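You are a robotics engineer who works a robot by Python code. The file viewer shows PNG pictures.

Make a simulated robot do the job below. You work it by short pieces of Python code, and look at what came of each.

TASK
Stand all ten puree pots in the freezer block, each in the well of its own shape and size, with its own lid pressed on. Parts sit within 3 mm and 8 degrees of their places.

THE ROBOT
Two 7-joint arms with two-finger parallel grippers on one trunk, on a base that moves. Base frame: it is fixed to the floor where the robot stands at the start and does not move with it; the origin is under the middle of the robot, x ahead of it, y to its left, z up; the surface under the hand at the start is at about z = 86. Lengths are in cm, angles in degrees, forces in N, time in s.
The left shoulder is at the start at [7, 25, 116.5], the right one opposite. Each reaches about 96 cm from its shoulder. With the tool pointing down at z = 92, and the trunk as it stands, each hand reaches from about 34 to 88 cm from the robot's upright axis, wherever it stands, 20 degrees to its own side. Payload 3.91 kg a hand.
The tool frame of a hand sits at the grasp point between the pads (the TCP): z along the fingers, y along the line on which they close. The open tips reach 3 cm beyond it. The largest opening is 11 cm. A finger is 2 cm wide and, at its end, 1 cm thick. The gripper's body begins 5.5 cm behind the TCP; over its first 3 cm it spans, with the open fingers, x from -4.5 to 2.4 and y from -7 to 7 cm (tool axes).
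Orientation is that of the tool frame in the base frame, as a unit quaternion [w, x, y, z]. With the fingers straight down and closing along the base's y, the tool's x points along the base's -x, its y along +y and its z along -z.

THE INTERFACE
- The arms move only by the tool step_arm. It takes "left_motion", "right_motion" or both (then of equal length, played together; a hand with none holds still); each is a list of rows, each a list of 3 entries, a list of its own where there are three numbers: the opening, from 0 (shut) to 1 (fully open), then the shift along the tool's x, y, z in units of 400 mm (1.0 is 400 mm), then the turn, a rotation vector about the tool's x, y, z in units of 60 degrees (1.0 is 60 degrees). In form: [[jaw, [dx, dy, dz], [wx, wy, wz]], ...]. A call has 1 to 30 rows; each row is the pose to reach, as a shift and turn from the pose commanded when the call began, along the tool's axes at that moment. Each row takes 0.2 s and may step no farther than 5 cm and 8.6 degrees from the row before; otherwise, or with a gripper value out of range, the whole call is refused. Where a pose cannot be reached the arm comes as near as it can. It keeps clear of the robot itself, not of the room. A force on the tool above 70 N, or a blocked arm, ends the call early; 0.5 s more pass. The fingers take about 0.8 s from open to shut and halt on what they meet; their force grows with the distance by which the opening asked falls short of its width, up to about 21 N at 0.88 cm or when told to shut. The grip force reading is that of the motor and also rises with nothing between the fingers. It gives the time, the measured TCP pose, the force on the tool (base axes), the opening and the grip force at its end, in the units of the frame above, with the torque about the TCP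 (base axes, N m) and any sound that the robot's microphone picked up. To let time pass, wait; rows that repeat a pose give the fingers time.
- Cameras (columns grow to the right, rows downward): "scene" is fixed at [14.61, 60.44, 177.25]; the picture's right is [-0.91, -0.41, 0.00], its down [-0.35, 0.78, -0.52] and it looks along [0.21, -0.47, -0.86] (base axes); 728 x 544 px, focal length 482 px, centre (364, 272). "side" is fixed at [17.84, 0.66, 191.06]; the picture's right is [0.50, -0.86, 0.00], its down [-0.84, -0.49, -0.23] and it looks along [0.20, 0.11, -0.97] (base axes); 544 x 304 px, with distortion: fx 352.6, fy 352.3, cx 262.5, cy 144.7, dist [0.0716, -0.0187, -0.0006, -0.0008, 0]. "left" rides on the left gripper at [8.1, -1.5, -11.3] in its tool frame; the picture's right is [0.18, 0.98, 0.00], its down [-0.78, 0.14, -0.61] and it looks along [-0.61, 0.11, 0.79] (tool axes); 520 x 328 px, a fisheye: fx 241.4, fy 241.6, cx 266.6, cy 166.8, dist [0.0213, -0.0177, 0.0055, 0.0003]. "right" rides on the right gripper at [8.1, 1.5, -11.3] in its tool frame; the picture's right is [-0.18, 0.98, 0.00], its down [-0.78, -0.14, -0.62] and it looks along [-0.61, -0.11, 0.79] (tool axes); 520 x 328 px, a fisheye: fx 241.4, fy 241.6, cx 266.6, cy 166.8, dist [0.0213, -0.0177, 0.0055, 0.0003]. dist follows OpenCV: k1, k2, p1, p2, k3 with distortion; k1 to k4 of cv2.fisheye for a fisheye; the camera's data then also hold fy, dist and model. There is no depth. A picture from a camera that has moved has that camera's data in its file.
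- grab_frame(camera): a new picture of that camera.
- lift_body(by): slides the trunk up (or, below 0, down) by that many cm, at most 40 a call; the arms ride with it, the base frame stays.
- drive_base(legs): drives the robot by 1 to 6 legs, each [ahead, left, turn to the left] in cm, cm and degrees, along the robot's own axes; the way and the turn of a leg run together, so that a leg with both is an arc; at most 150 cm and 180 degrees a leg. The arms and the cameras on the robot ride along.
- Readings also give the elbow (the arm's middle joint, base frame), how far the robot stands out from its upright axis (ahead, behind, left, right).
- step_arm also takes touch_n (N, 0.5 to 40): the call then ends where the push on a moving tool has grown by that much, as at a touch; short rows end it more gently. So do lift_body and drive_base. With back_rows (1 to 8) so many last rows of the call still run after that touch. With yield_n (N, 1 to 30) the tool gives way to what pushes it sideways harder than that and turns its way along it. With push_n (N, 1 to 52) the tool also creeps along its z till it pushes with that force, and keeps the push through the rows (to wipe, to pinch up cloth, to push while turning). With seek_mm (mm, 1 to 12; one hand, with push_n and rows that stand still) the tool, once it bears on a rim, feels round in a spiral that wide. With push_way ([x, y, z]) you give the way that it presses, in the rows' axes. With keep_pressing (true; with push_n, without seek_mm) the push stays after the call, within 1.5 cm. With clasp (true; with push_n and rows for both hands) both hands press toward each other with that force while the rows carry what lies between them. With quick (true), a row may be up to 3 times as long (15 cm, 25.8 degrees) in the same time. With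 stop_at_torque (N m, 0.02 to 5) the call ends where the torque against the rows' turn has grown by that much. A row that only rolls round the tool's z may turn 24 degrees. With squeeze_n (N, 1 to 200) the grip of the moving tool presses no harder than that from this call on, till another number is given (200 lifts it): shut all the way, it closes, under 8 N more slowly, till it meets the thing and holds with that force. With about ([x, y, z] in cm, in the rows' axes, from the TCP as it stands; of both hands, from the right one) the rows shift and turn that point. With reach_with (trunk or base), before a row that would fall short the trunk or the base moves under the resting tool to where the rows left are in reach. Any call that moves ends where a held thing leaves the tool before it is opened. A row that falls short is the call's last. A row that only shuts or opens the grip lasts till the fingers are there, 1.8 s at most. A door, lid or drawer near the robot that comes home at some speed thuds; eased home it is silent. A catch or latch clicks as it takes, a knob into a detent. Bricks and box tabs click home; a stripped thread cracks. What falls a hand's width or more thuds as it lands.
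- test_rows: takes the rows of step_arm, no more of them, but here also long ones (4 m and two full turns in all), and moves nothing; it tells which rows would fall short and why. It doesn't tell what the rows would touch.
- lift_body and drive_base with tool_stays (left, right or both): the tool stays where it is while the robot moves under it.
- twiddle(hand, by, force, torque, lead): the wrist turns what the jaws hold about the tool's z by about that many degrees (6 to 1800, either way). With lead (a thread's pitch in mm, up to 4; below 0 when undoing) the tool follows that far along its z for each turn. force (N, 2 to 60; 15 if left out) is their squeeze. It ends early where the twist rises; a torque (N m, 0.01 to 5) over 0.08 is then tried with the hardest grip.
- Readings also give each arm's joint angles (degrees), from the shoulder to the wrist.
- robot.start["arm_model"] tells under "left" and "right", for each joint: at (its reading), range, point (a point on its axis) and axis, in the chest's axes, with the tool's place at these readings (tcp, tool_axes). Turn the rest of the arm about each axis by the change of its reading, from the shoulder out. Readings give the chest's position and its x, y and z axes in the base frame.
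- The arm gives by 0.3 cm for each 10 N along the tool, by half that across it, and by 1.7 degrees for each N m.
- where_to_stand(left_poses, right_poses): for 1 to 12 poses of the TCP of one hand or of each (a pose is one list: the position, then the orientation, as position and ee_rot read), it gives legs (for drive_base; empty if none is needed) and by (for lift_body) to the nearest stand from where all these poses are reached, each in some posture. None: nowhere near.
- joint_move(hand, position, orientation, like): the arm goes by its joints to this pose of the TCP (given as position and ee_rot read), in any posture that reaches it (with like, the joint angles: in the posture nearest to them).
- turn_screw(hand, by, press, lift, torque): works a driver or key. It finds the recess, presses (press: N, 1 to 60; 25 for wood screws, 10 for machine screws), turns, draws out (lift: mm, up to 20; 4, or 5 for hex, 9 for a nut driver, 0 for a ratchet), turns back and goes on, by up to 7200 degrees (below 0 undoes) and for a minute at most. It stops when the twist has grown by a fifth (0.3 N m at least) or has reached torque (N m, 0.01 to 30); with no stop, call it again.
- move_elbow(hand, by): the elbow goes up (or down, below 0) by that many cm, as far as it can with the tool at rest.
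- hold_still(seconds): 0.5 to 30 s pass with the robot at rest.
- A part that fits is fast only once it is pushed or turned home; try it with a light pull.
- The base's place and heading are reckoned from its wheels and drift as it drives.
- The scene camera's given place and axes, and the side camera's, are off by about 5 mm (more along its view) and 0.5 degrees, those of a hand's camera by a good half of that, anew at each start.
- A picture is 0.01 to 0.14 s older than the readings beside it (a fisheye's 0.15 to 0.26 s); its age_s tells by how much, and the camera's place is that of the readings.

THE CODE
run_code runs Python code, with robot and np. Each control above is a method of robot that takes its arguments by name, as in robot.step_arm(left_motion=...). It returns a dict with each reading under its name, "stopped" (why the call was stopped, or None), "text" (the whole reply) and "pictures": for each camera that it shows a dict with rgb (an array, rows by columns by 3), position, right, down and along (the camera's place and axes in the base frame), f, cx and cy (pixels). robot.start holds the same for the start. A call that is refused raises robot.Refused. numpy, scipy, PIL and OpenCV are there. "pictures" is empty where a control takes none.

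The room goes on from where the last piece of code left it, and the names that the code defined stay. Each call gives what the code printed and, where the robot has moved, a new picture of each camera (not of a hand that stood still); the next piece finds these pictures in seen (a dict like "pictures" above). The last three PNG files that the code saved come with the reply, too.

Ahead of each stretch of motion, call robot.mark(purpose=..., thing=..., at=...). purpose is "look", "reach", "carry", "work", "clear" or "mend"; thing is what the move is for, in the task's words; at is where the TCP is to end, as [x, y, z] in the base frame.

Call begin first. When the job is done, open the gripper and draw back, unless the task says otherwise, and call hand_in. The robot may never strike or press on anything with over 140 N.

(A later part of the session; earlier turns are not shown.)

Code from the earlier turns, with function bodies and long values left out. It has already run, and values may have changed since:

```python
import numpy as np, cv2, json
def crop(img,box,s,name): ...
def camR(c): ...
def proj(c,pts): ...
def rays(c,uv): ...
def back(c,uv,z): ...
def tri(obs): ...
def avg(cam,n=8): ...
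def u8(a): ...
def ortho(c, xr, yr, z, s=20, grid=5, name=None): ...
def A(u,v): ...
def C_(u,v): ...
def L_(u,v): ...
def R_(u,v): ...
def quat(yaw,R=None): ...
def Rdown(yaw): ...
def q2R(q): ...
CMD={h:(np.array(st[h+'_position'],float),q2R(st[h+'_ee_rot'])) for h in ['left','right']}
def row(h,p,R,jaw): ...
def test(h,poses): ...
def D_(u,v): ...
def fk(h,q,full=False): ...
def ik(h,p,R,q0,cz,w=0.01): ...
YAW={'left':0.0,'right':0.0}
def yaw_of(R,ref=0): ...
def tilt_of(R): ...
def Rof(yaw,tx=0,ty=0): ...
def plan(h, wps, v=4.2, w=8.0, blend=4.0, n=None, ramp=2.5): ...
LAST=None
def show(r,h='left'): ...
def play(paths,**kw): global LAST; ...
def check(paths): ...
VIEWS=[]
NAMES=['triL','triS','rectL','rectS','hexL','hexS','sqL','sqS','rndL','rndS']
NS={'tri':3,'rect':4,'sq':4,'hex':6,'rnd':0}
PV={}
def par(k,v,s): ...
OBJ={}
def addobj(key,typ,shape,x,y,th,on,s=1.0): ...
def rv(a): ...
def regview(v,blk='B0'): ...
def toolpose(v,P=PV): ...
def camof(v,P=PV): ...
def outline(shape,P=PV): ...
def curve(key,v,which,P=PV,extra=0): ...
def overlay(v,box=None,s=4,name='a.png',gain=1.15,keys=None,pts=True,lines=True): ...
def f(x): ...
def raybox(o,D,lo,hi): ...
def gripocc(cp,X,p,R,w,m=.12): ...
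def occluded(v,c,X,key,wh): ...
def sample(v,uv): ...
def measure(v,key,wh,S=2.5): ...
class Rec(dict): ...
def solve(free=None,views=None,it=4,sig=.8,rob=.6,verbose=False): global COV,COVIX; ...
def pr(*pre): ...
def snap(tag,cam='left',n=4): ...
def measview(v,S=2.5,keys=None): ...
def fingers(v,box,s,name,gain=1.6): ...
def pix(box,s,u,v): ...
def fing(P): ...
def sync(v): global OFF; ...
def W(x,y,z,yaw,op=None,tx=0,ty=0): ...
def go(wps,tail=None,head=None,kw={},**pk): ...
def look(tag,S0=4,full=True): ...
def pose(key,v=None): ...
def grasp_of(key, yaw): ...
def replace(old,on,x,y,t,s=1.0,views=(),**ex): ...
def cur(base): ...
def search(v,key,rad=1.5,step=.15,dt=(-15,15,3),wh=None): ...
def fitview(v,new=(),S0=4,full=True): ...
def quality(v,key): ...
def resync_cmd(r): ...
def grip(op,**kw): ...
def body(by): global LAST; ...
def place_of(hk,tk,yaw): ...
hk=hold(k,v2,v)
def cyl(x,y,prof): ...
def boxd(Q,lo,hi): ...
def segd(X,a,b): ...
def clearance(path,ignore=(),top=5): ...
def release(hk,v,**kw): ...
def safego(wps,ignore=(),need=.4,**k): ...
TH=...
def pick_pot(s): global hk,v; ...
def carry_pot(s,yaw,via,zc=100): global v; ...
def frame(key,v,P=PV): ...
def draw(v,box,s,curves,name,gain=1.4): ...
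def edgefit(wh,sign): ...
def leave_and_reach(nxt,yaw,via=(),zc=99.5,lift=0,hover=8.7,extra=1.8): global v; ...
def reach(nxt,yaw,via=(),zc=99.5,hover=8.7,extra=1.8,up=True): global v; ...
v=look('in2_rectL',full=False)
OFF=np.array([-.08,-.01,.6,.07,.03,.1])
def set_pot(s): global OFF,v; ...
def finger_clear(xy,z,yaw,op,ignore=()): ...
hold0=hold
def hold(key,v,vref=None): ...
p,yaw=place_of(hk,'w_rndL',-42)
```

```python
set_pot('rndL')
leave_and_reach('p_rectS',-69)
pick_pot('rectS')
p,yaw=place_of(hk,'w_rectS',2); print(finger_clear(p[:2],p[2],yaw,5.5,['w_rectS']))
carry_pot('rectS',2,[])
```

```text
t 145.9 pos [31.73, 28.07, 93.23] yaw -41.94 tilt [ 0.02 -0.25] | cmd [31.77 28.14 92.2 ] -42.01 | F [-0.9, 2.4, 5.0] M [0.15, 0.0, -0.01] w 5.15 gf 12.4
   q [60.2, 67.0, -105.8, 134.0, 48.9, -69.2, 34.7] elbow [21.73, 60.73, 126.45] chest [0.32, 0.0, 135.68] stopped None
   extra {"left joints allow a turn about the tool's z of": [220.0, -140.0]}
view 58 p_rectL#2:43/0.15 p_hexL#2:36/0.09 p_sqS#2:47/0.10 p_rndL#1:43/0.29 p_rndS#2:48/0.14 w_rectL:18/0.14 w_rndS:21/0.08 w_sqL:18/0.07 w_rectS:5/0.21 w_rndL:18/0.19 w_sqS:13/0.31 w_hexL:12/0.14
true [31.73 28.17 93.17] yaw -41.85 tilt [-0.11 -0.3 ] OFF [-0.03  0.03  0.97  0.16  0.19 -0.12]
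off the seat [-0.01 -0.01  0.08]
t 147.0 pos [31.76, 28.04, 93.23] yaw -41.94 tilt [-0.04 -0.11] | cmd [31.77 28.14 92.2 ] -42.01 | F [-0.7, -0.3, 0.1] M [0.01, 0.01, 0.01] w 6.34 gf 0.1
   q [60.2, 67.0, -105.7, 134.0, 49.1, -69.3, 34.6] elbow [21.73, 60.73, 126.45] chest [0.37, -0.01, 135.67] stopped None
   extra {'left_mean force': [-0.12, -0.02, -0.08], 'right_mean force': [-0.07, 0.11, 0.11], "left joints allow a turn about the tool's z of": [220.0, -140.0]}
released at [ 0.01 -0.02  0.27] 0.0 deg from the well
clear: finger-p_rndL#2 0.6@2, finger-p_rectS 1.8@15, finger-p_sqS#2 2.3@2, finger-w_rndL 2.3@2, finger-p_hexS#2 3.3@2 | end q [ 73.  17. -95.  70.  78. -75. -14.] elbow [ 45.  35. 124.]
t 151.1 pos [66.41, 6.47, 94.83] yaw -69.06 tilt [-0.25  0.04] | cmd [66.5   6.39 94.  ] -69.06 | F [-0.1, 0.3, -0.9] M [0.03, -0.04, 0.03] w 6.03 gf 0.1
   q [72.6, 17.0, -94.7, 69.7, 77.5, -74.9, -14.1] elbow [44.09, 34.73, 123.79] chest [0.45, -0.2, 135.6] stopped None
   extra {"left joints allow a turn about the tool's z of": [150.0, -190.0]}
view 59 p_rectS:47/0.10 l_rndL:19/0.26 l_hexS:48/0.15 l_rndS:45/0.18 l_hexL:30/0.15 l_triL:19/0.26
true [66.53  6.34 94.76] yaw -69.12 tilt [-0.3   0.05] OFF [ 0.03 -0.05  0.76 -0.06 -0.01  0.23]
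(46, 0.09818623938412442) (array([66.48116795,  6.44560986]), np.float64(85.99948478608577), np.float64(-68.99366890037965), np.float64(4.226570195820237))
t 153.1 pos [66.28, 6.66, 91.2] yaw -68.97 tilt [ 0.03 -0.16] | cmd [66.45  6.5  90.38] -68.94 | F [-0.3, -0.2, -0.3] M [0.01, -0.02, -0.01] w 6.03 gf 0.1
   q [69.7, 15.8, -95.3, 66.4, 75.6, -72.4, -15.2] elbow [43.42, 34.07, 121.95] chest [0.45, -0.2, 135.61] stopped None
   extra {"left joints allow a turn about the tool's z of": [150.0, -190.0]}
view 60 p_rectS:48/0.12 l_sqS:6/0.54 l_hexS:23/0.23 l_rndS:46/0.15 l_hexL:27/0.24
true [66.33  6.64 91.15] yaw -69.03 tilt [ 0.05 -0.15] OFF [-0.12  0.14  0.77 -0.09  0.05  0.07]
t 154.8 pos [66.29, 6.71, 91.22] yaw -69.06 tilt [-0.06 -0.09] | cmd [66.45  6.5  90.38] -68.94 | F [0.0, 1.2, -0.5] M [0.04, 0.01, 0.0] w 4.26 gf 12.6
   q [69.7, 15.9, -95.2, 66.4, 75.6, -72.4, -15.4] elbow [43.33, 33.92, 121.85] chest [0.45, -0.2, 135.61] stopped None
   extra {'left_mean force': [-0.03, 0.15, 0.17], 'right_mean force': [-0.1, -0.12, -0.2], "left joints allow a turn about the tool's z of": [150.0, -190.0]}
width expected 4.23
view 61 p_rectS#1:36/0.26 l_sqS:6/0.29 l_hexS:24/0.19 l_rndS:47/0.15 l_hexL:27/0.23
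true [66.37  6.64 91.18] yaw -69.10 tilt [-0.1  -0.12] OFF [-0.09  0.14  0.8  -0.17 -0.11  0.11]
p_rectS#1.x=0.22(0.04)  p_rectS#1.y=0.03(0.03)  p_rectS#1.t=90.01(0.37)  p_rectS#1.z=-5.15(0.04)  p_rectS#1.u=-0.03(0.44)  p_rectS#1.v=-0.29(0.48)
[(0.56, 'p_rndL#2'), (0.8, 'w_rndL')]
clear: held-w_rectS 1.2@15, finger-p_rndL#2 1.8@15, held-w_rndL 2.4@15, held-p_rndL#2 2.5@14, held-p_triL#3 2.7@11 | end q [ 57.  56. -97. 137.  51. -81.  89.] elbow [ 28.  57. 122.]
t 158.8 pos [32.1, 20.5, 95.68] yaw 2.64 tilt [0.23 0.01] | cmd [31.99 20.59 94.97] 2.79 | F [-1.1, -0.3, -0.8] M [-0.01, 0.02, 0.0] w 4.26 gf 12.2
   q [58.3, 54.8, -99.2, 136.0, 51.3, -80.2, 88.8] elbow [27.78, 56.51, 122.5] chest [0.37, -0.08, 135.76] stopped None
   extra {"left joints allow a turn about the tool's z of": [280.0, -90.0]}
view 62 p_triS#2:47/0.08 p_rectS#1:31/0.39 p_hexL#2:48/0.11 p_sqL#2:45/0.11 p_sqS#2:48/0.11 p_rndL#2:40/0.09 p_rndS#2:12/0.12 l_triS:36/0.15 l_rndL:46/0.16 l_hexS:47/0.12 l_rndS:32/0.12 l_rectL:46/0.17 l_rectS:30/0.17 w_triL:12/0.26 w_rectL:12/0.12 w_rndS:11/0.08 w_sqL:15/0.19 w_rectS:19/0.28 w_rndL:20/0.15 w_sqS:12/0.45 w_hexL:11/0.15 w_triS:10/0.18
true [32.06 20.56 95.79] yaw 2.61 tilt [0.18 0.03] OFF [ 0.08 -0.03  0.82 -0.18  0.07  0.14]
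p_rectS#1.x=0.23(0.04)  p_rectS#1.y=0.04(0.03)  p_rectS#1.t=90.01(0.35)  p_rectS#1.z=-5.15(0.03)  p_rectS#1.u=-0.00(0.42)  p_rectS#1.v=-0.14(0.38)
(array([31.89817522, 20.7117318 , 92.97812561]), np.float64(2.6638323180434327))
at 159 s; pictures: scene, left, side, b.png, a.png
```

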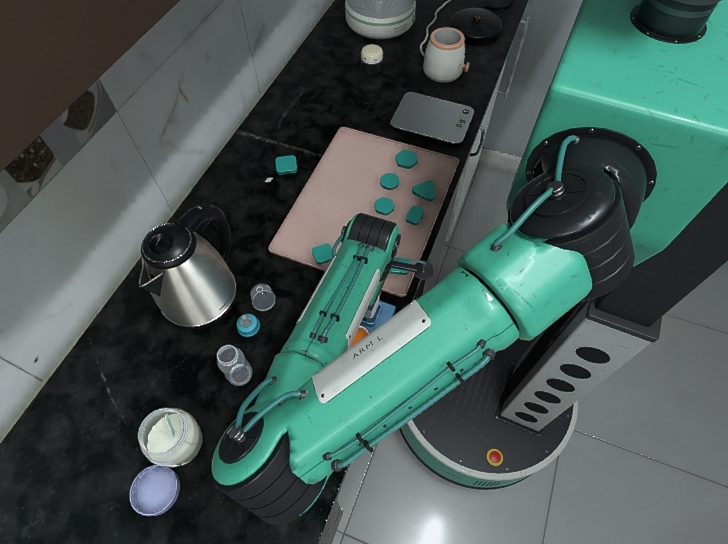

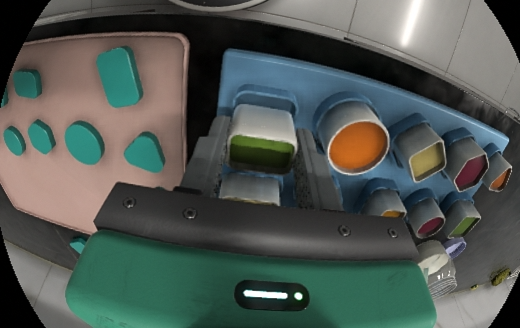

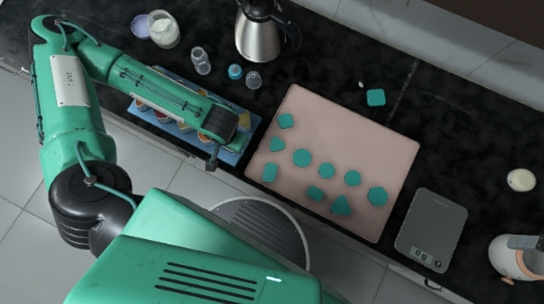

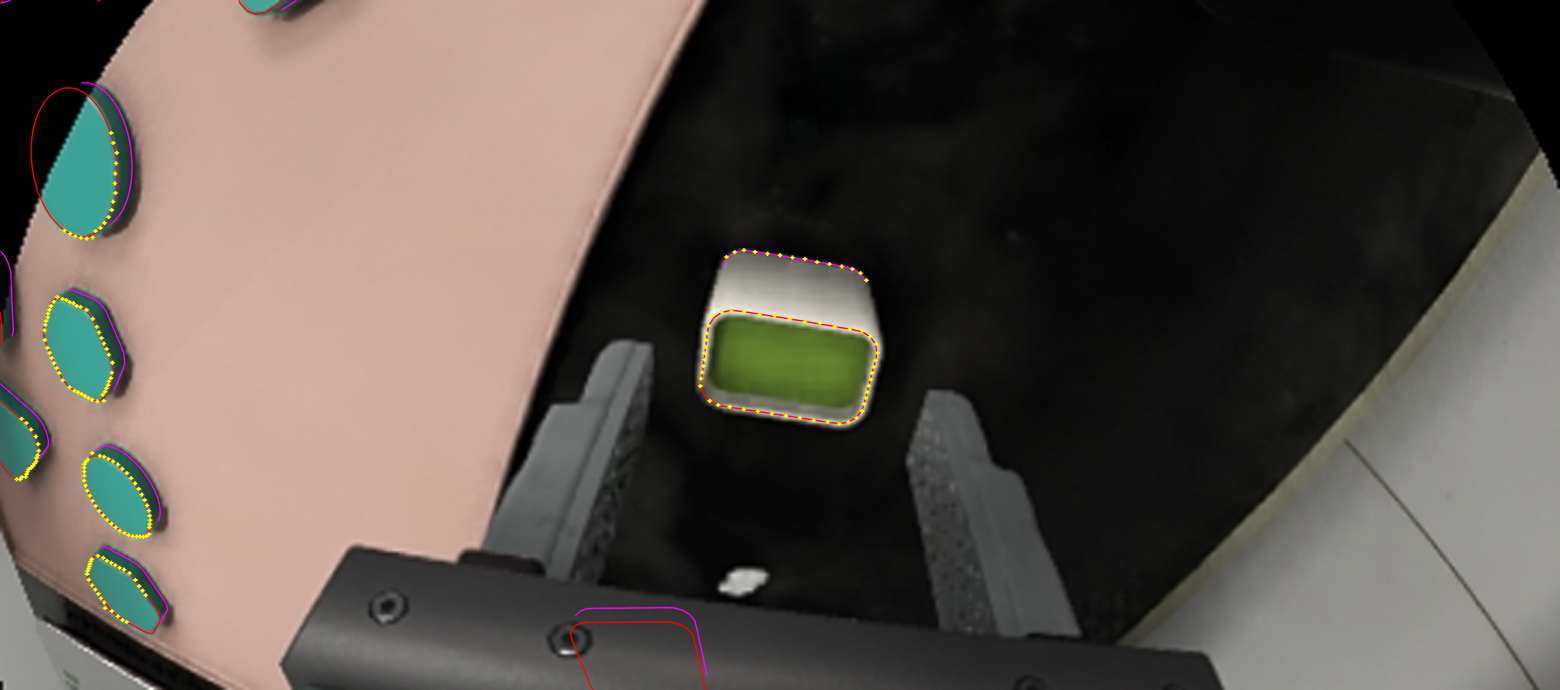

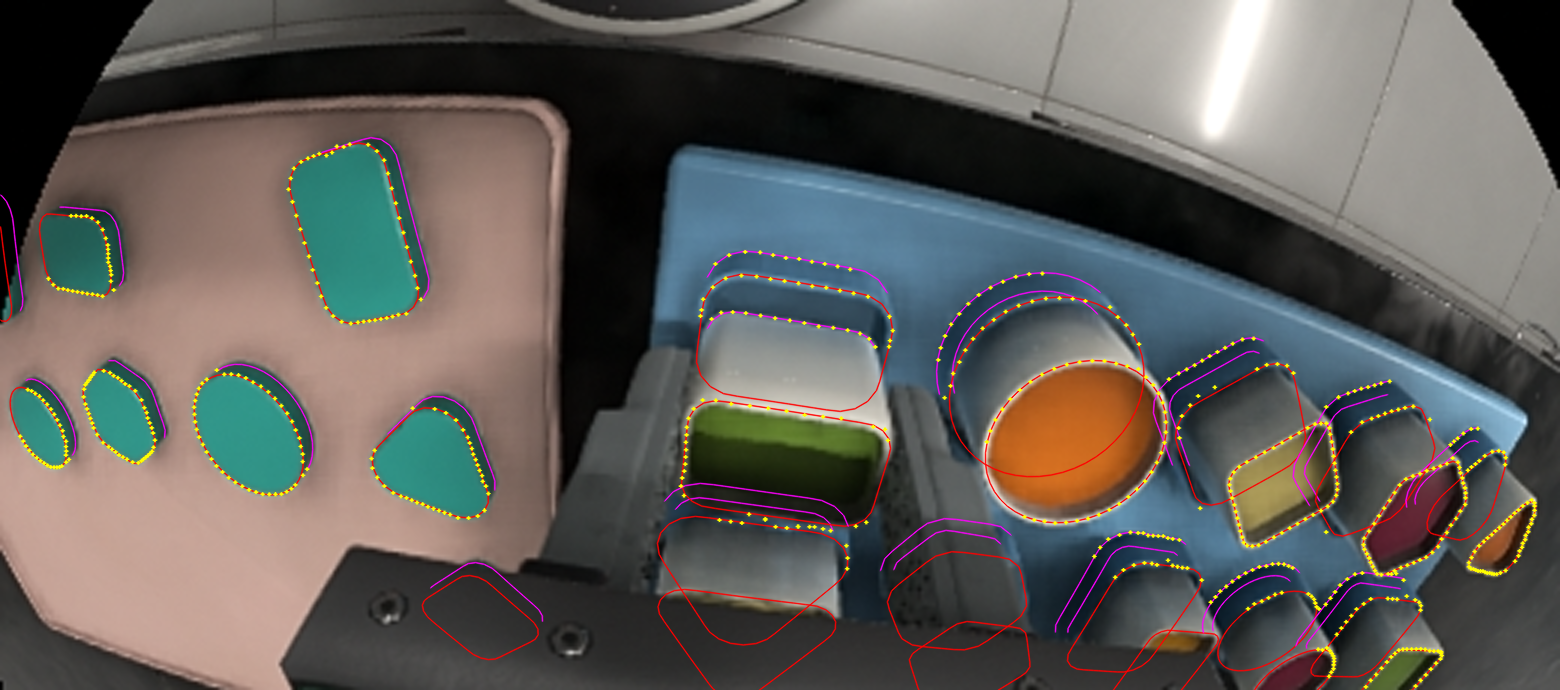

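```python
set_pot('rectS')
leave_and_reach('l_rectL',17,zc=98.5,hover=5.5,extra=1.6)
pr('z0','tray','ph','lh','bz','wh','fz','lo','left'); pr(*[cur('p_'+s)+'.' for s in NAMES])
vv=VIEWS[35]; cs=[]
for k_ in['l_hexS','l_rectS','l_triL']: cs+=[(curve(k_,vv,'top')[0],(255,0,0)),(curve(k_,vv,'bot')[0],(255,255,0))]
draw(vv,(30,30,200,190),8,cs,'a.png')
```

```text
t 161.0 pos [31.79, 20.64, 93.23] yaw 2.75 tilt [0.23 0.01] | cmd [31.82 20.74 92.13] 2.84 | F [0.4, -0.4, -1.1] M [0.0, -0.03, 0.02] w 4.26 gf 13.2
   q [55.5, 54.4, -100.4, 133.6, 47.9, -78.1, 88.4] elbow [27.27, 56.26, 121.3] chest [0.39, -0.08, 135.76] stopped stopped in row 8 (left hand): the force on the tool changed by as much as was asked; the commanded pose now lies on the row's line, as far along as the tool got
   extra {"left joints allow a turn about the tool's z of": [280.0, -90.0], 'stopped in row 8 (left hand)': "the force on the tool changed by as much as was asked; the commanded pose now lies on the row's line, as far along as the tool got"}
view 63 p_triS#2:32/0.10 p_rectS#1:27/0.37 p_hexL#2:48/0.06 p_sqL#2:41/0.16 p_sqS#2:48/0.11 p_rndL#2:37/0.07 p_rndS#2:9/0.16 l_triS:17/0.09 l_rndL:32/0.24 l_hexS:47/0.15 l_rndS:16/0.09 l_rectL:39/0.13 l_rectS:17/0.17 w_rectL:9/0.10 w_rndS:8/0.22 w_sqL:18/0.14 w_rectS:9/0.12 w_rndL:18/0.07 w_sqS:10/0.22 w_hexL:12/0.29 w_triS:9/0.26
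true [31.83 20.69 93.18] yaw 2.63 tilt [ 0.19 -0.03] OFF [ 0.   -0.05  1.04 -0.21  0.27  0.11]
off the seat [-0.07 -0.01  0.  ]
t 161.6 pos [31.83, 20.68, 93.18] yaw 2.64 tilt [0.23 0.01] | cmd [31.82 20.74 92.13] 2.84 | F [-0.8, 0.2, -0.4] M [0.01, 0.0, 0.02] w 5.46 gf 0.1
   q [55.5, 54.5, -100.3, 133.5, 48.0, -78.1, 88.3] elbow [27.27, 56.26, 121.3] chest [0.37, -0.09, 135.76] stopped None
   extra {'left_mean force': [0.23, 0.17, -0.22], 'right_mean force': [0.09, -0.25, 0.04], "left joints allow a turn about the tool's z of": [280.0, -90.0]}
released at [-0.06  0.01  0.2 ] -0.0 deg from the well
clear: finger-p_rectS#2 0.5@2, finger-p_rndL#2 1.1@2, finger-l_rectL 1.9@8, finger-w_rectS 4.6@4, finger-l_rndL 4.7@8 | end q [ 52.  31. -97. 125.  48. -88. 115.] elbow [ 35.  44. 113.]
t 163.6 pos [31.76, 6.91, 91.96] yaw 16.91 tilt [-0.21 -0.15] | cmd [31.88  6.83 90.88] 17.08 | F [-0.3, 0.4, -0.3] M [0.04, 0.01, -0.01] w 5.46 gf 0.0
   q [51.4, 31.0, -96.9, 125.3, 47.2, -88.2, 114.0] elbow [34.4, 43.82, 113.74] chest [0.36, -0.16, 135.77] stopped None
   extra {"left joints allow a turn about the tool's z of": [320.0, -100.0]}
view 64 p_triS#2:44/0.20 p_hexL#2:45/0.15 p_sqL#2:12/0.40 p_sqS#2:42/0.22 p_rndL#2:21/0.07 l_triS:9/0.22 l_rndL:16/0.26 l_hexS:47/0.19 l_rndS:45/0.20 l_rectL:46/0.39 l_rectS:46/0.18 l_triL:19/0.25 w_sqL:12/0.19 w_rectS:21/0.20 w_rndL:12/0.07 w_sqS:7/0.46 w_hexL:10/0.06 w_triS:6/0.21
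true [31.73  6.94 92.09] yaw 16.93 tilt [-0.12 -0.09] OFF [-0.15  0.11  1.2  -0.15  0.14  0.01]
(33, 0.386322566582228) (array([31.88170016,  6.78122675]), np.float64(86.42273274889615), np.float64(16.65520108670779), np.float64(3.778609660476108))
z0=86.01(0.03)  tray=0.42(0.01)  ph=4.18(0.02)  lh=0.77(0.03)  bz=1.82(0.03)  wh=1.59(0.02)  lo=0.27(0.01)  left.0=0.27(0.01)  left.1=-0.14(0.02)  left.2=0.23(0.03)  left.3=-0.13(0.03)  left.4=-0.21(0.03)  left.5=-0.01(0.03)  fz=0.20(0.03)
p_triL#3.x=-0.05(0.02)  p_triL#3.y=-0.04(0.02)  p_triL#3.t=0.16(0.56)  p_rndS#2.x=0.03(0.01)  p_rndS#2.y=-0.06(0.01)  p_rndS#2.t=5.45(1.84)  p_sqL#2.x=0.00(0.02)  p_sqL#2.y=0.06(0.02)  p_sqL#2.t=-0.30(0.53)  p_rectL#2.x=0.03(0.02)  p_rectL#2.y=0.00(0.01)  p_rectL#2.t=-0.07(0.30)  p_hexS#2.x=-0.09(0.15)  p_hexS#2.y=-0.07(0.15)  p_hexS#2.t=-2.18(15.00)  p_triS#2.x=0.06(0.02)  p_triS#2.y=-0.06(0.02)  p_triS#2.t=-0.21(0.43)  p_hexL#2.x=0.01(0.01)  p_hexL#2.y=-0.08(0.01)  p_hexL#2.t=-0.13(0.45)  p_sqS#2.x=-0.08(0.01)  p_sqS#2.y=-0.02(0.01)  p_sqS#2.t=-0.08(0.39)  p_rndL#2.x=0.01(0.02)  p_rndL#2.y=-0.05(0.02)  p_rndL#2.t=-0.04(14.99)  p_rectS#2.x=-0.06(0.15)  p_rectS#2.y=0.01(0.15)  p_rectS#2.t=-0.01(15.00)
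at 164 s; pictures: scene, left, side, b.png, a.png
```

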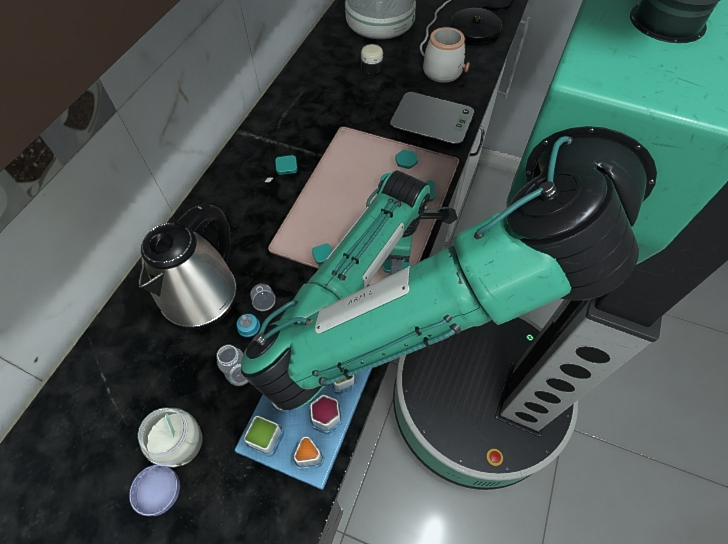

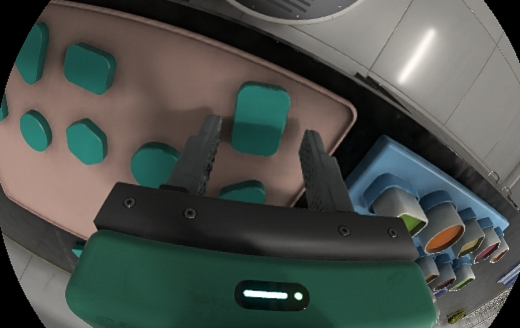

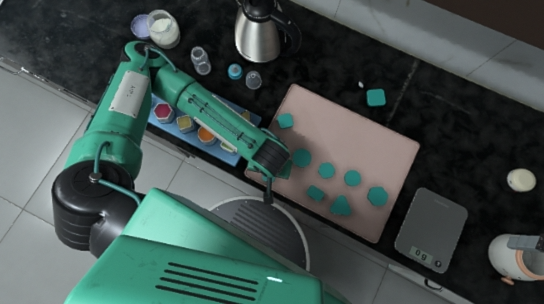

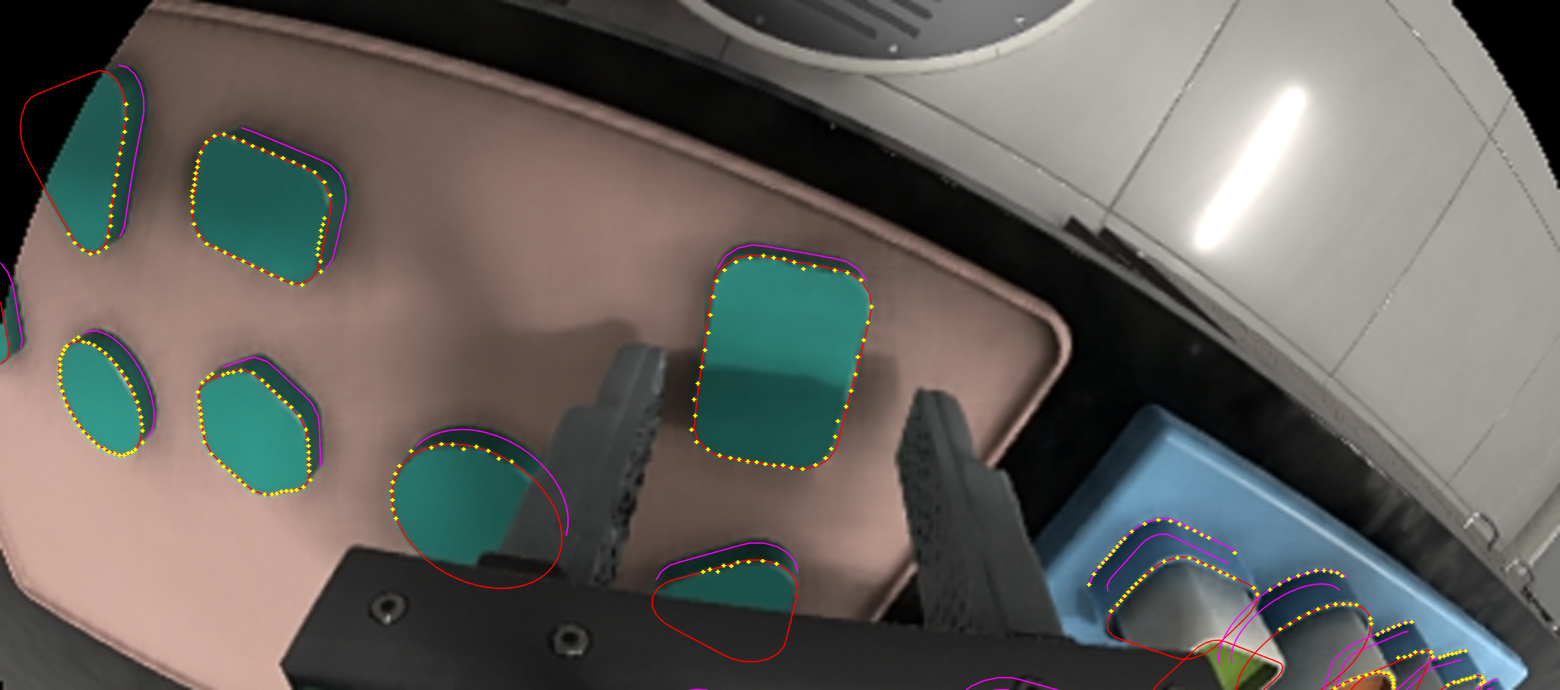

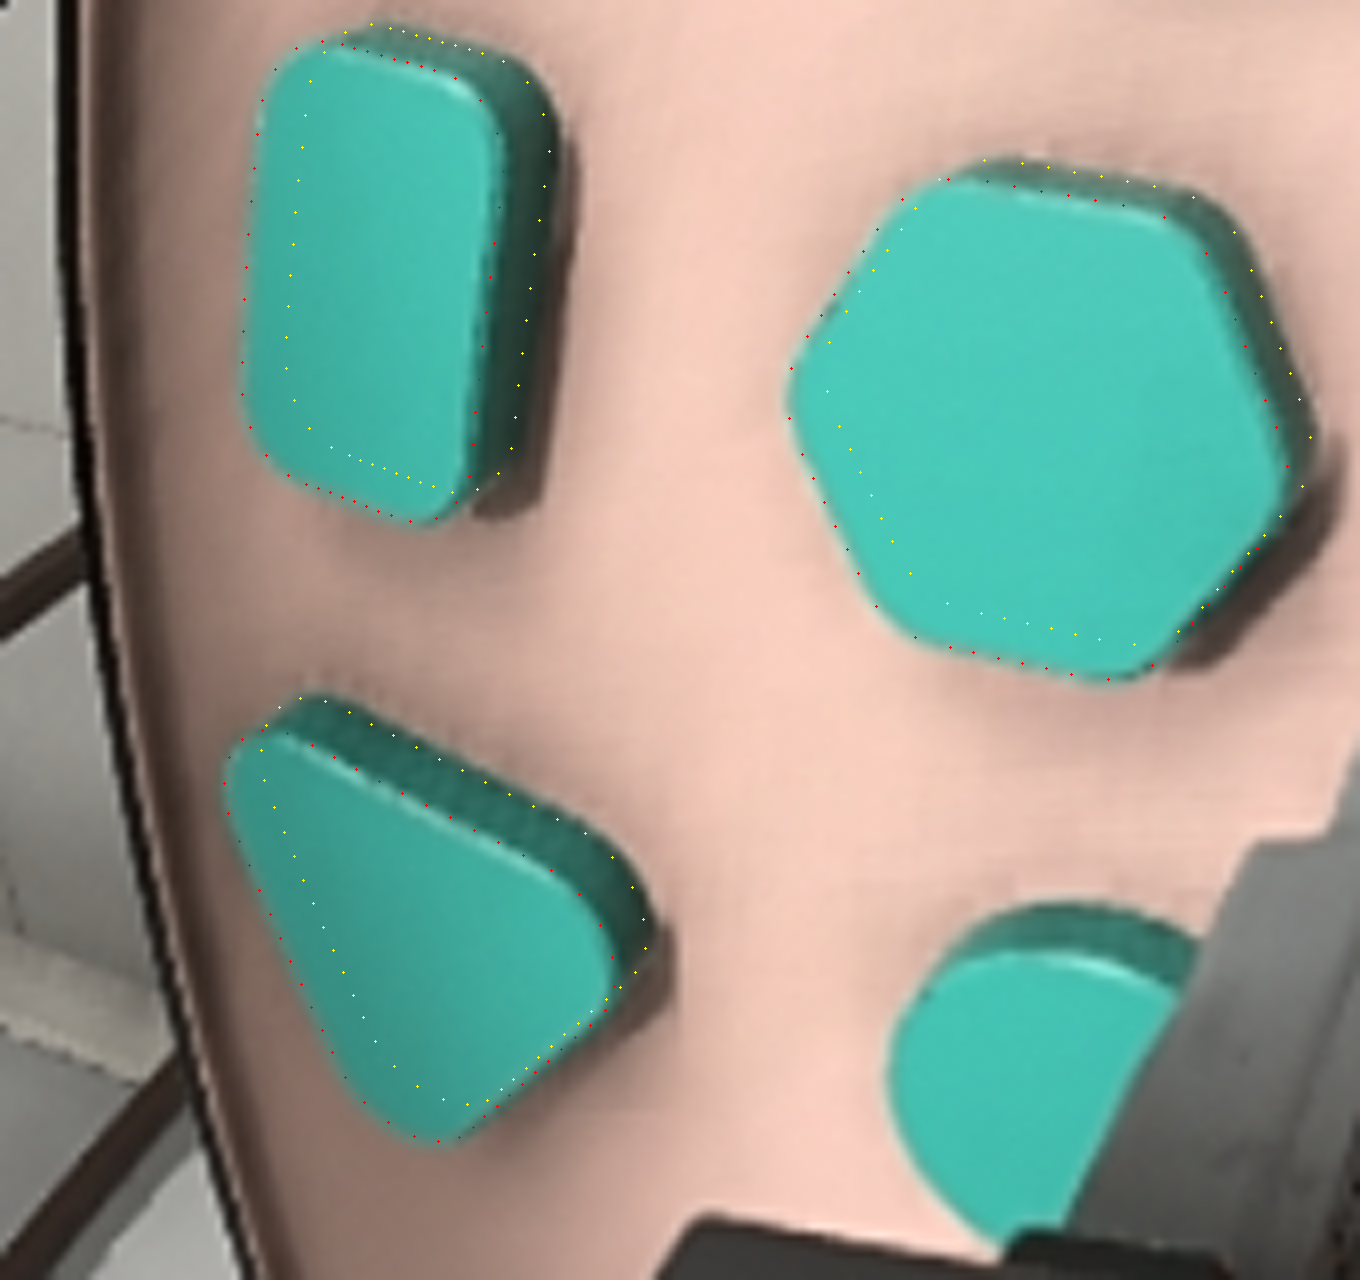

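```python
def pick_lid(s):
    global v,hk,OFF
    k=cur('l_'+s); assert quality(v,k)[0]>=20,quality(v,k)
    xy,z,yaw,wd=grasp_of(k,YAW['left']); assert np.linalg.norm(xy-toolpose(v)[0][:2])<.7
    fc=finger_clear(xy,z+3.1,yaw,LAST['left_grip_width'],[k]); print(fc); assert fc[0][0]>.3
    robot.mark(purpose='reach',thing=TH[s]+' lid',at=[*xy,z+3.1])
    r=go([W(*xy,z+4.4,yaw),W(*xy,z+3.1,yaw)],v=.5,ramp=1.2,kw=dict(touch_n=6))
    v0=look('at_l'+s,full=False); assert quality(v0,k)[0]>=15 and toolpose(v0)[0][2]<z+3.4,quality(v0,k)
    r=grip(0,squeeze_n=200); print('width expected %.2f'%wd); assert abs(r['left_grip_width']-wd)<.4
    v=snap('held_l'+s); hk=hold(k,v,v0); fitview(v,full=False); pr(hk)
pick_lid('rectL')
overlay(v,(160,40,360,200),7,'a.png',gain=1.5);
```

```text
[(4.23, 'l_rndL'), (4.98, 'p_rectS#2')]
t 165.3 pos [31.97, 6.63, 89.41] yaw 16.91 tilt [-0.11 -0.02] | cmd [32.03  6.67 88.32] 16.81 | F [0.2, -0.6, -0.1] M [0.0, -0.03, 0.02] w 5.46 gf 0.0
   q [49.6, 30.5, -97.8, 121.9, 45.1, -85.8, 112.5] elbow [33.66, 43.57, 112.81] chest [0.36, -0.16, 135.77] stopped None
   extra {"left joints allow a turn about the tool's z of": [320.0, -130.0]}
view 65 p_triS#2:27/0.12 p_hexL#2:47/0.23 p_sqL#2:17/0.28 p_sqS#2:42/0.18 p_rndL#2:24/0.13 l_rndL:10/0.23 l_hexS:32/0.23 l_rndS:39/0.21 l_rectL:47/0.23 l_rectS:47/0.19 w_sqL:11/0.17 w_rectS:8/0.08 w_rndL:11/0.19 w_sqS:7/0.25 w_hexL:8/0.21
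true [32.01  6.64 89.52] yaw 16.84 tilt [-0.15  0.  ] OFF [-0.02 -0.04  1.2   0.03 -0.01  0.01]
t 166.3 pos [31.96, 6.63, 89.42] yaw 16.80 tilt [0.1  0.13] | cmd [32.03  6.67 88.32] 16.81 | F [0.1, 0.4, 1.3] M [-0.02, -0.06, 0.03] w 3.75 gf 20.9
   q [50.4, 30.3, -98.6, 121.9, 45.7, -85.6, 112.9] elbow [34.29, 43.6, 112.42] chest [0.35, -0.26, 135.5] stopped None
   extra {'left_mean force': [-0.3, 0.34, 0.16], 'right_mean force': [0.0, -0.32, -0.03], "left joints allow a turn about the tool's z of": [320.0, -130.0]}
width expected 3.78
view 66 p_triS#2:25/0.21 p_hexL#2:44/0.15 p_sqL#2:18/0.35 p_sqS#2:39/0.17 p_rndL#2:24/0.12 l_rndL:13/0.15 l_hexS:31/0.17 l_rndS:38/0.23 l_rectL#1:32/0.21 l_rectS:47/0.14 w_sqL:12/0.26 w_rectS:8/0.16 w_rndL:13/0.13 w_sqS:7/0.20 w_hexL:10/0.16
true [32.06  6.62 89.39] yaw 16.82 tilt [0.04 0.13] OFF [ 0.04 -0.05  1.07  0.01  0.18  0.15]
l_rectL#1.x=0.04(0.03)  l_rectL#1.y=0.04(0.03)  l_rectL#1.t=-0.14(0.37)  l_rectL#1.z=-3.09(0.04)  l_rectL#1.u=-0.06(0.48)  l_rectL#1.v=-0.52(0.49)
at 166 s; pictures: scene, left, side, a.png
```

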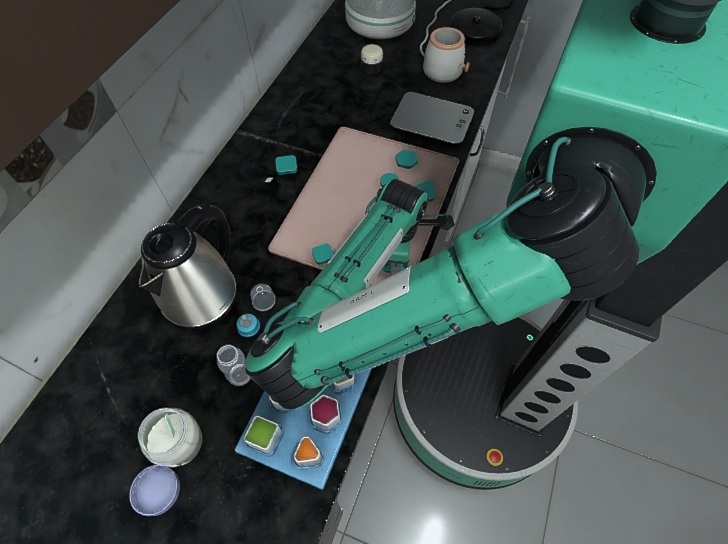

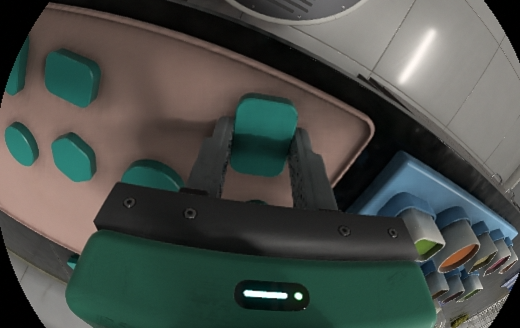

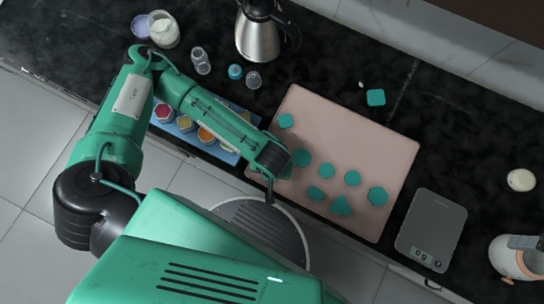

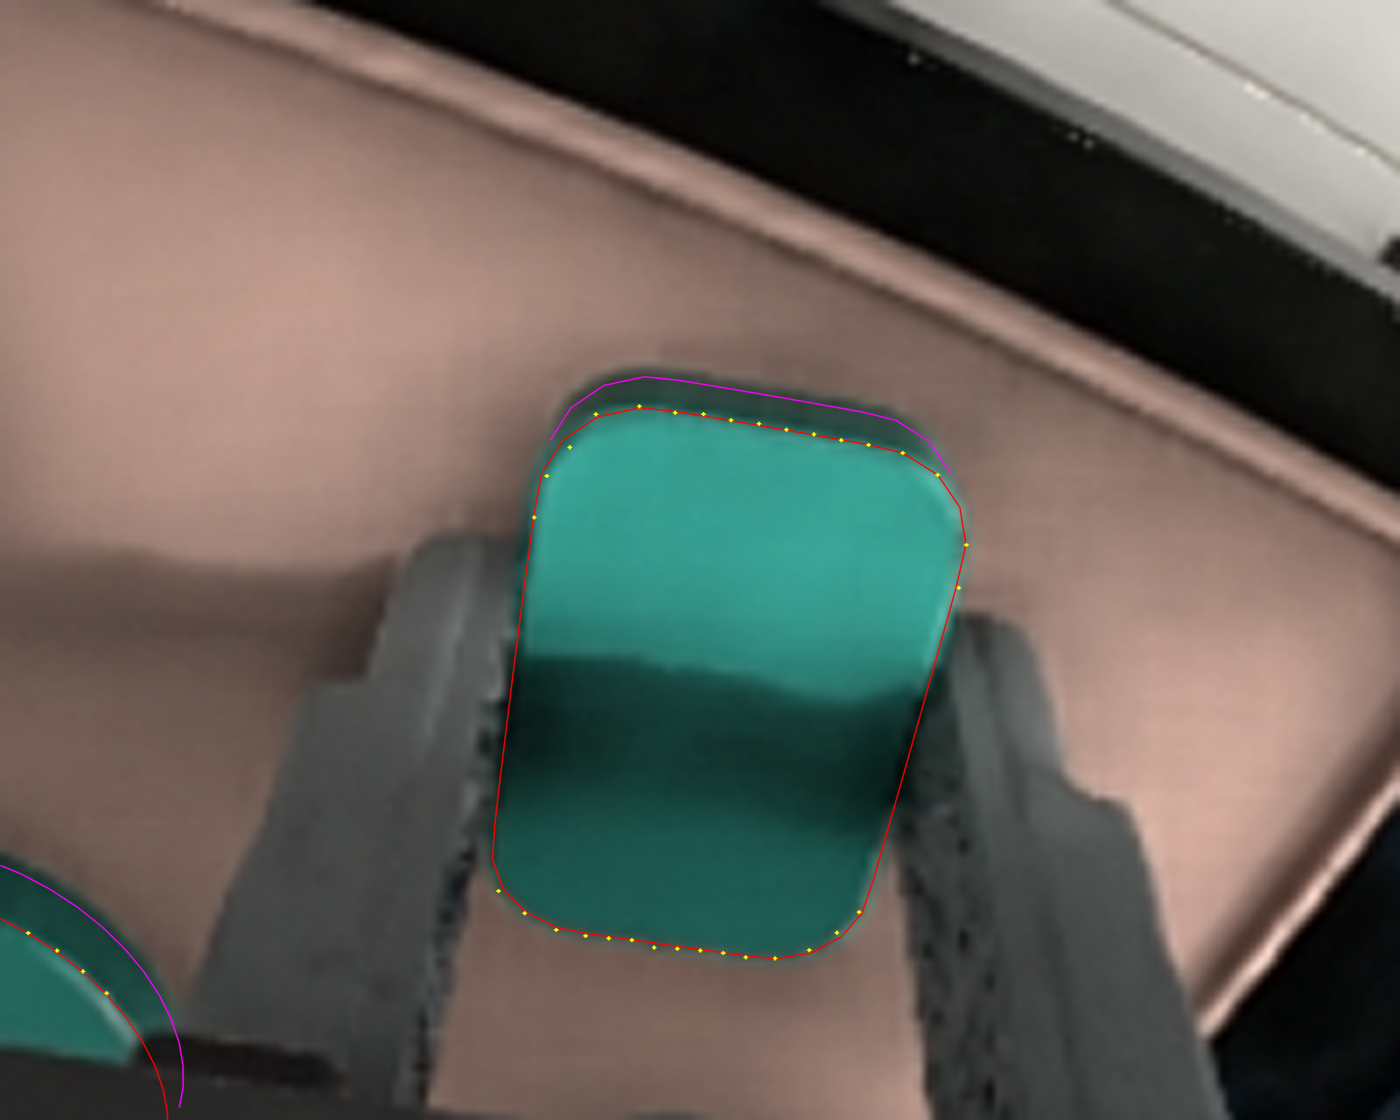

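```python
def lid_target(s,yaw):
    p,yaw=place_of(hk,cur('p_'+s),yaw); return p+[0,0,PV['ph']],yaw   # TCP with the lid's lower edge at the rim's height
def carry_lid(s,yaw,via=(),zc=98.3,gap=.9):
    global v
    p,yaw=lid_target(s,yaw); p0=CMD['left'][0]+OFF[:3]; y0=YAW['left']+OFF[3]
    fc=finger_clear(p[:2],p[2]-.8,yaw,LAST['left_grip_width']+1.1,[cur('p_'+s),'w_'+s]); print(fc); assert fc[0][0]>.3
    robot.mark(purpose='carry',thing=TH[s]+' lid',at=[p[0],p[1],p[2]-.7])
    pts=np.array([p0[:2]]+list(via)+[p[:2]]); L=np.r_[0,np.cumsum(np.linalg.norm(np.diff(pts,axis=0),axis=1))]
    safego([W(*q,zc,y0+(yaw-y0)*l/L[-1]) for q,l in zip(pts,L)]+[W(p[0],p[1],p[2]+gap,yaw)],v=4.2,w=8,blend=4)
    v=look('over_l'+s); pr(hk); p,yaw=lid_target(s,yaw); print('to go',(p-toolpose(v)[0]).round(2),'yaw',round(yaw,2))
    overlay(v,(0,0,520,230),3,'a.png')
carry_lid('rectL',2)
```

```text
[(1.79, 'p_hexS#2'), (1.79, 'p_rndS#2')]
clear: held-p_rectL#2 0.9@12, finger-p_rectL#2 1.0@12, held-p_rndS#2 2.4@12, held-p_hexS#2 2.4@12, finger-p_hexS#2 2.6@12 | end q [ 61.  74. -93. 124.  65. -70.  57.] elbow [ 19.  63. 129.]
t 169.3 pos [40.01, 36.09, 96.31] yaw 2.75 tilt [-0.23 -0.01] | cmd [39.98 35.96 95.13] 2.72 | F [-0.1, 0.4, -1.0] M [-0.02, 0.03, 0.02] w 3.75 gf 21.3
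   q [59.6, 74.1, -91.6, 123.4, 64.9, -69.4, 56.7] elbow [18.13, 63.03, 129.02] chest [0.37, -0.09, 135.6] stopped None
   extra {"left joints allow a turn about the tool's z of": [230.0, -110.0]}
view 67 p_triL#3:48/0.07 p_triS#2:48/0.09 p_rectS#2:15/0.04 p_hexL#2:42/0.13 p_hexS#2:46/0.11 p_sqL#2:48/0.11 p_sqS#2:23/0.07 p_rndL#2:19/0.10 p_rndS#2:48/0.12 l_sqS:40/0.15 l_triS:36/0.21 l_rectL#1:31/0.19 l_sqL:40/0.18 w_triL:31/0.13 w_hexS:25/0.11 w_rectL:16/0.08 w_rndS:24/0.07 w_sqL:22/0.06 w_rectS:8/0.11 w_rndL:10/0.23 w_hexL:10/0.11 w_triS:14/0.16
true [40.06 36.01 96.27] yaw 3.03 tilt [-0.07 -0.04] OFF [0.08 0.05 1.14 0.31 0.11 0.11]
l_rectL#1.x=0.04(0.03)  l_rectL#1.y=0.04(0.02)  l_rectL#1.t=-0.12(0.34)  l_rectL#1.z=-3.08(0.04)  l_rectL#1.u=-0.02(0.46)  l_rectL#1.v=-0.86(0.44)
to go [-0.05 -0.1  -0.99] yaw 2.73
at 169 s; pictures: scene, left, side, a.png
```

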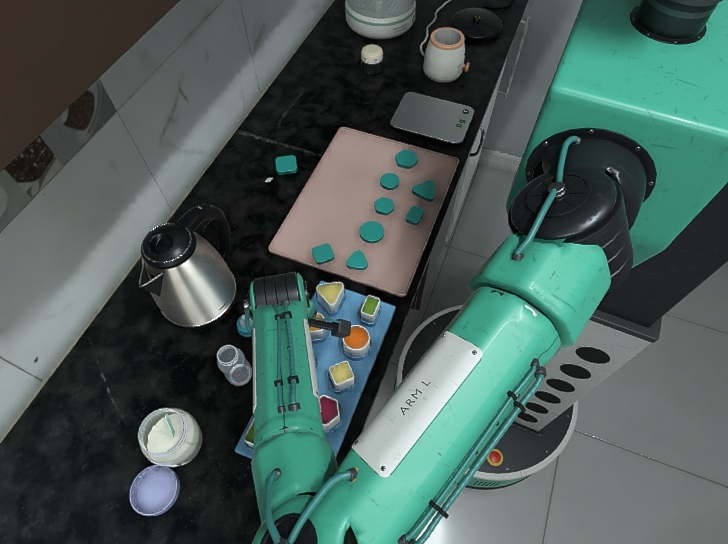

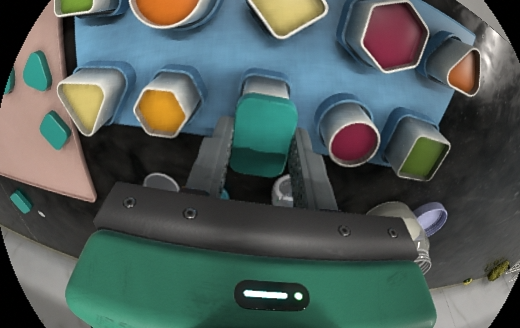

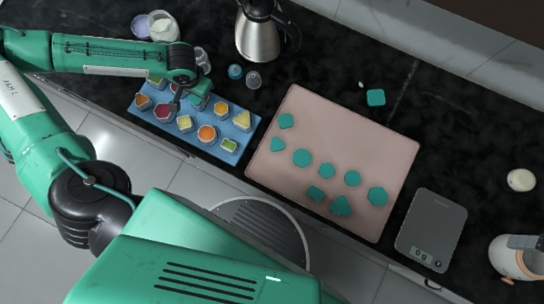

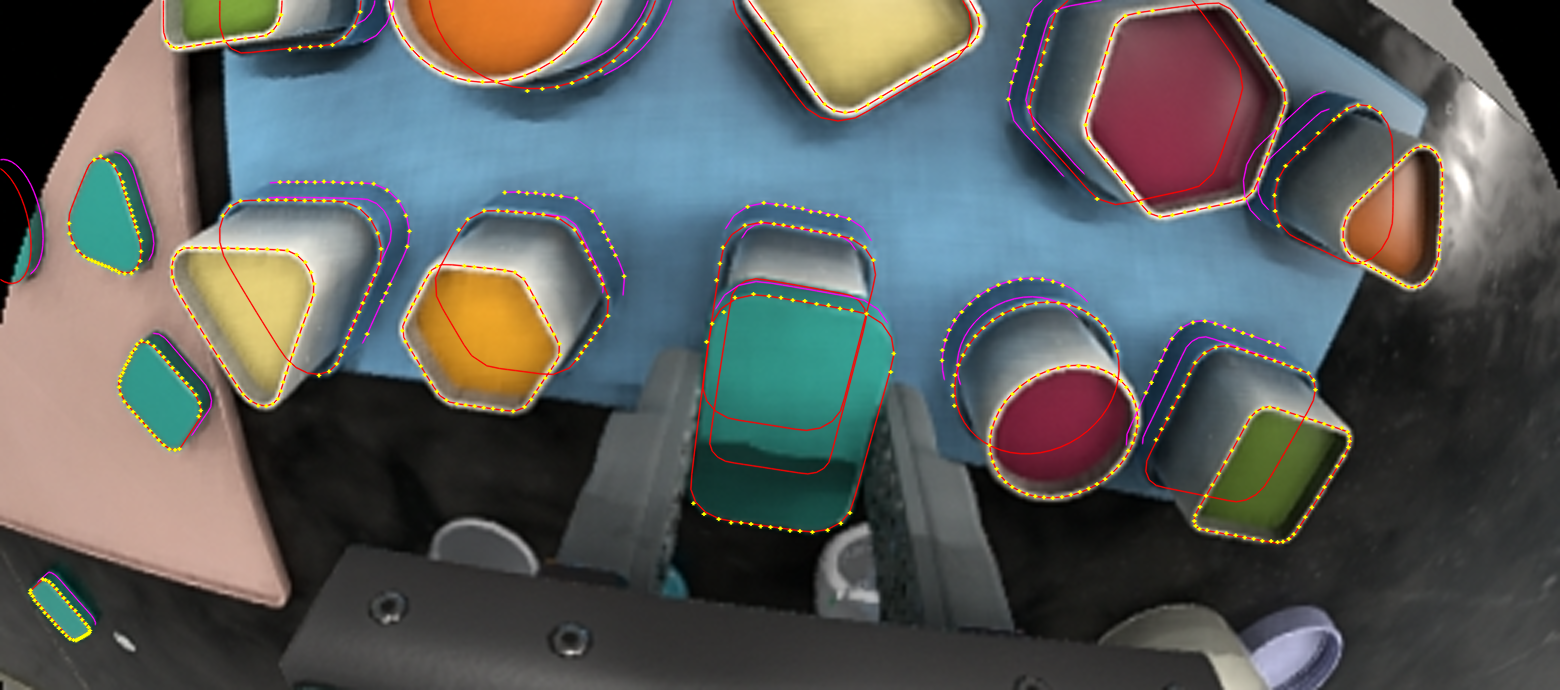

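```python
s='rectL'; p,yaw=lid_target(s,2); keep=OFF.copy()
r=go([W(p[0],p[1],p[2]+.45,yaw),W(p[0],p[1],p[2]-.7,yaw)],v=.25,ramp=1.2,kw=dict(touch_n=8))
print([l for l in r['text'].split('\n') if 'sound' in l or 'heard' in l])
v=look('on_l'+s,full=False); pr(hk); print('lid from rim',(toolpose(v)[0]-lid_target(s,2)[0]).round(2))
overlay(v,(160,40,360,200),7,'a.png',gain=1.5);
```

```text
t 171.2 pos [39.94, 35.94, 94.81] yaw 2.75 tilt [-0.11 -0.12] | cmd [39.93 35.86 93.43] 2.42 | F [-0.7, 1.6, 5.0] M [0.04, -0.03, 0.02] w 3.75 gf 20.8
   q [59.7, 72.9, -94.0, 122.2, 63.3, -67.6, 57.6] elbow [19.03, 62.38, 128.68] chest [0.25, -0.06, 135.58] stopped None
   extra {"left joints allow a turn about the tool's z of": [230.0, -110.0]}
[]
view 68 p_triL#3:48/0.06 p_triS#2:47/0.10 p_rectS#2:13/0.04 p_hexL#2:44/0.13 p_hexS#2:48/0.07 p_sqL#2:48/0.09 p_sqS#2:24/0.09 p_rndL#2:19/0.07 p_rndS#2:48/0.11 l_sqS:40/0.19 l_triS:31/0.25 l_rectL#1:30/0.21 l_sqL:40/0.19 w_triL:32/0.06 w_hexS:24/0.09 w_rectL:13/0.08 w_rndS:23/0.07 w_sqL:24/0.05 w_rectS:10/0.15 w_rndL:10/0.28 w_hexL:8/0.04 w_triS:12/0.08
true [39.98 35.92 94.84] yaw 2.53 tilt [-0.05 -0.03] OFF [0.05 0.07 1.41 0.11 0.06 0.08]
l_rectL#1.x=0.04(0.03)  l_rectL#1.y=0.02(0.03)  l_rectL#1.t=0.01(0.36)  l_rectL#1.z=-3.07(0.04)  l_rectL#1.u=0.05(0.48)  l_rectL#1.v=-0.93(0.47)
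lid from rim [-0.02  0.01 -0.43]
at 171 s; pictures: scene, left, side, a.png
```

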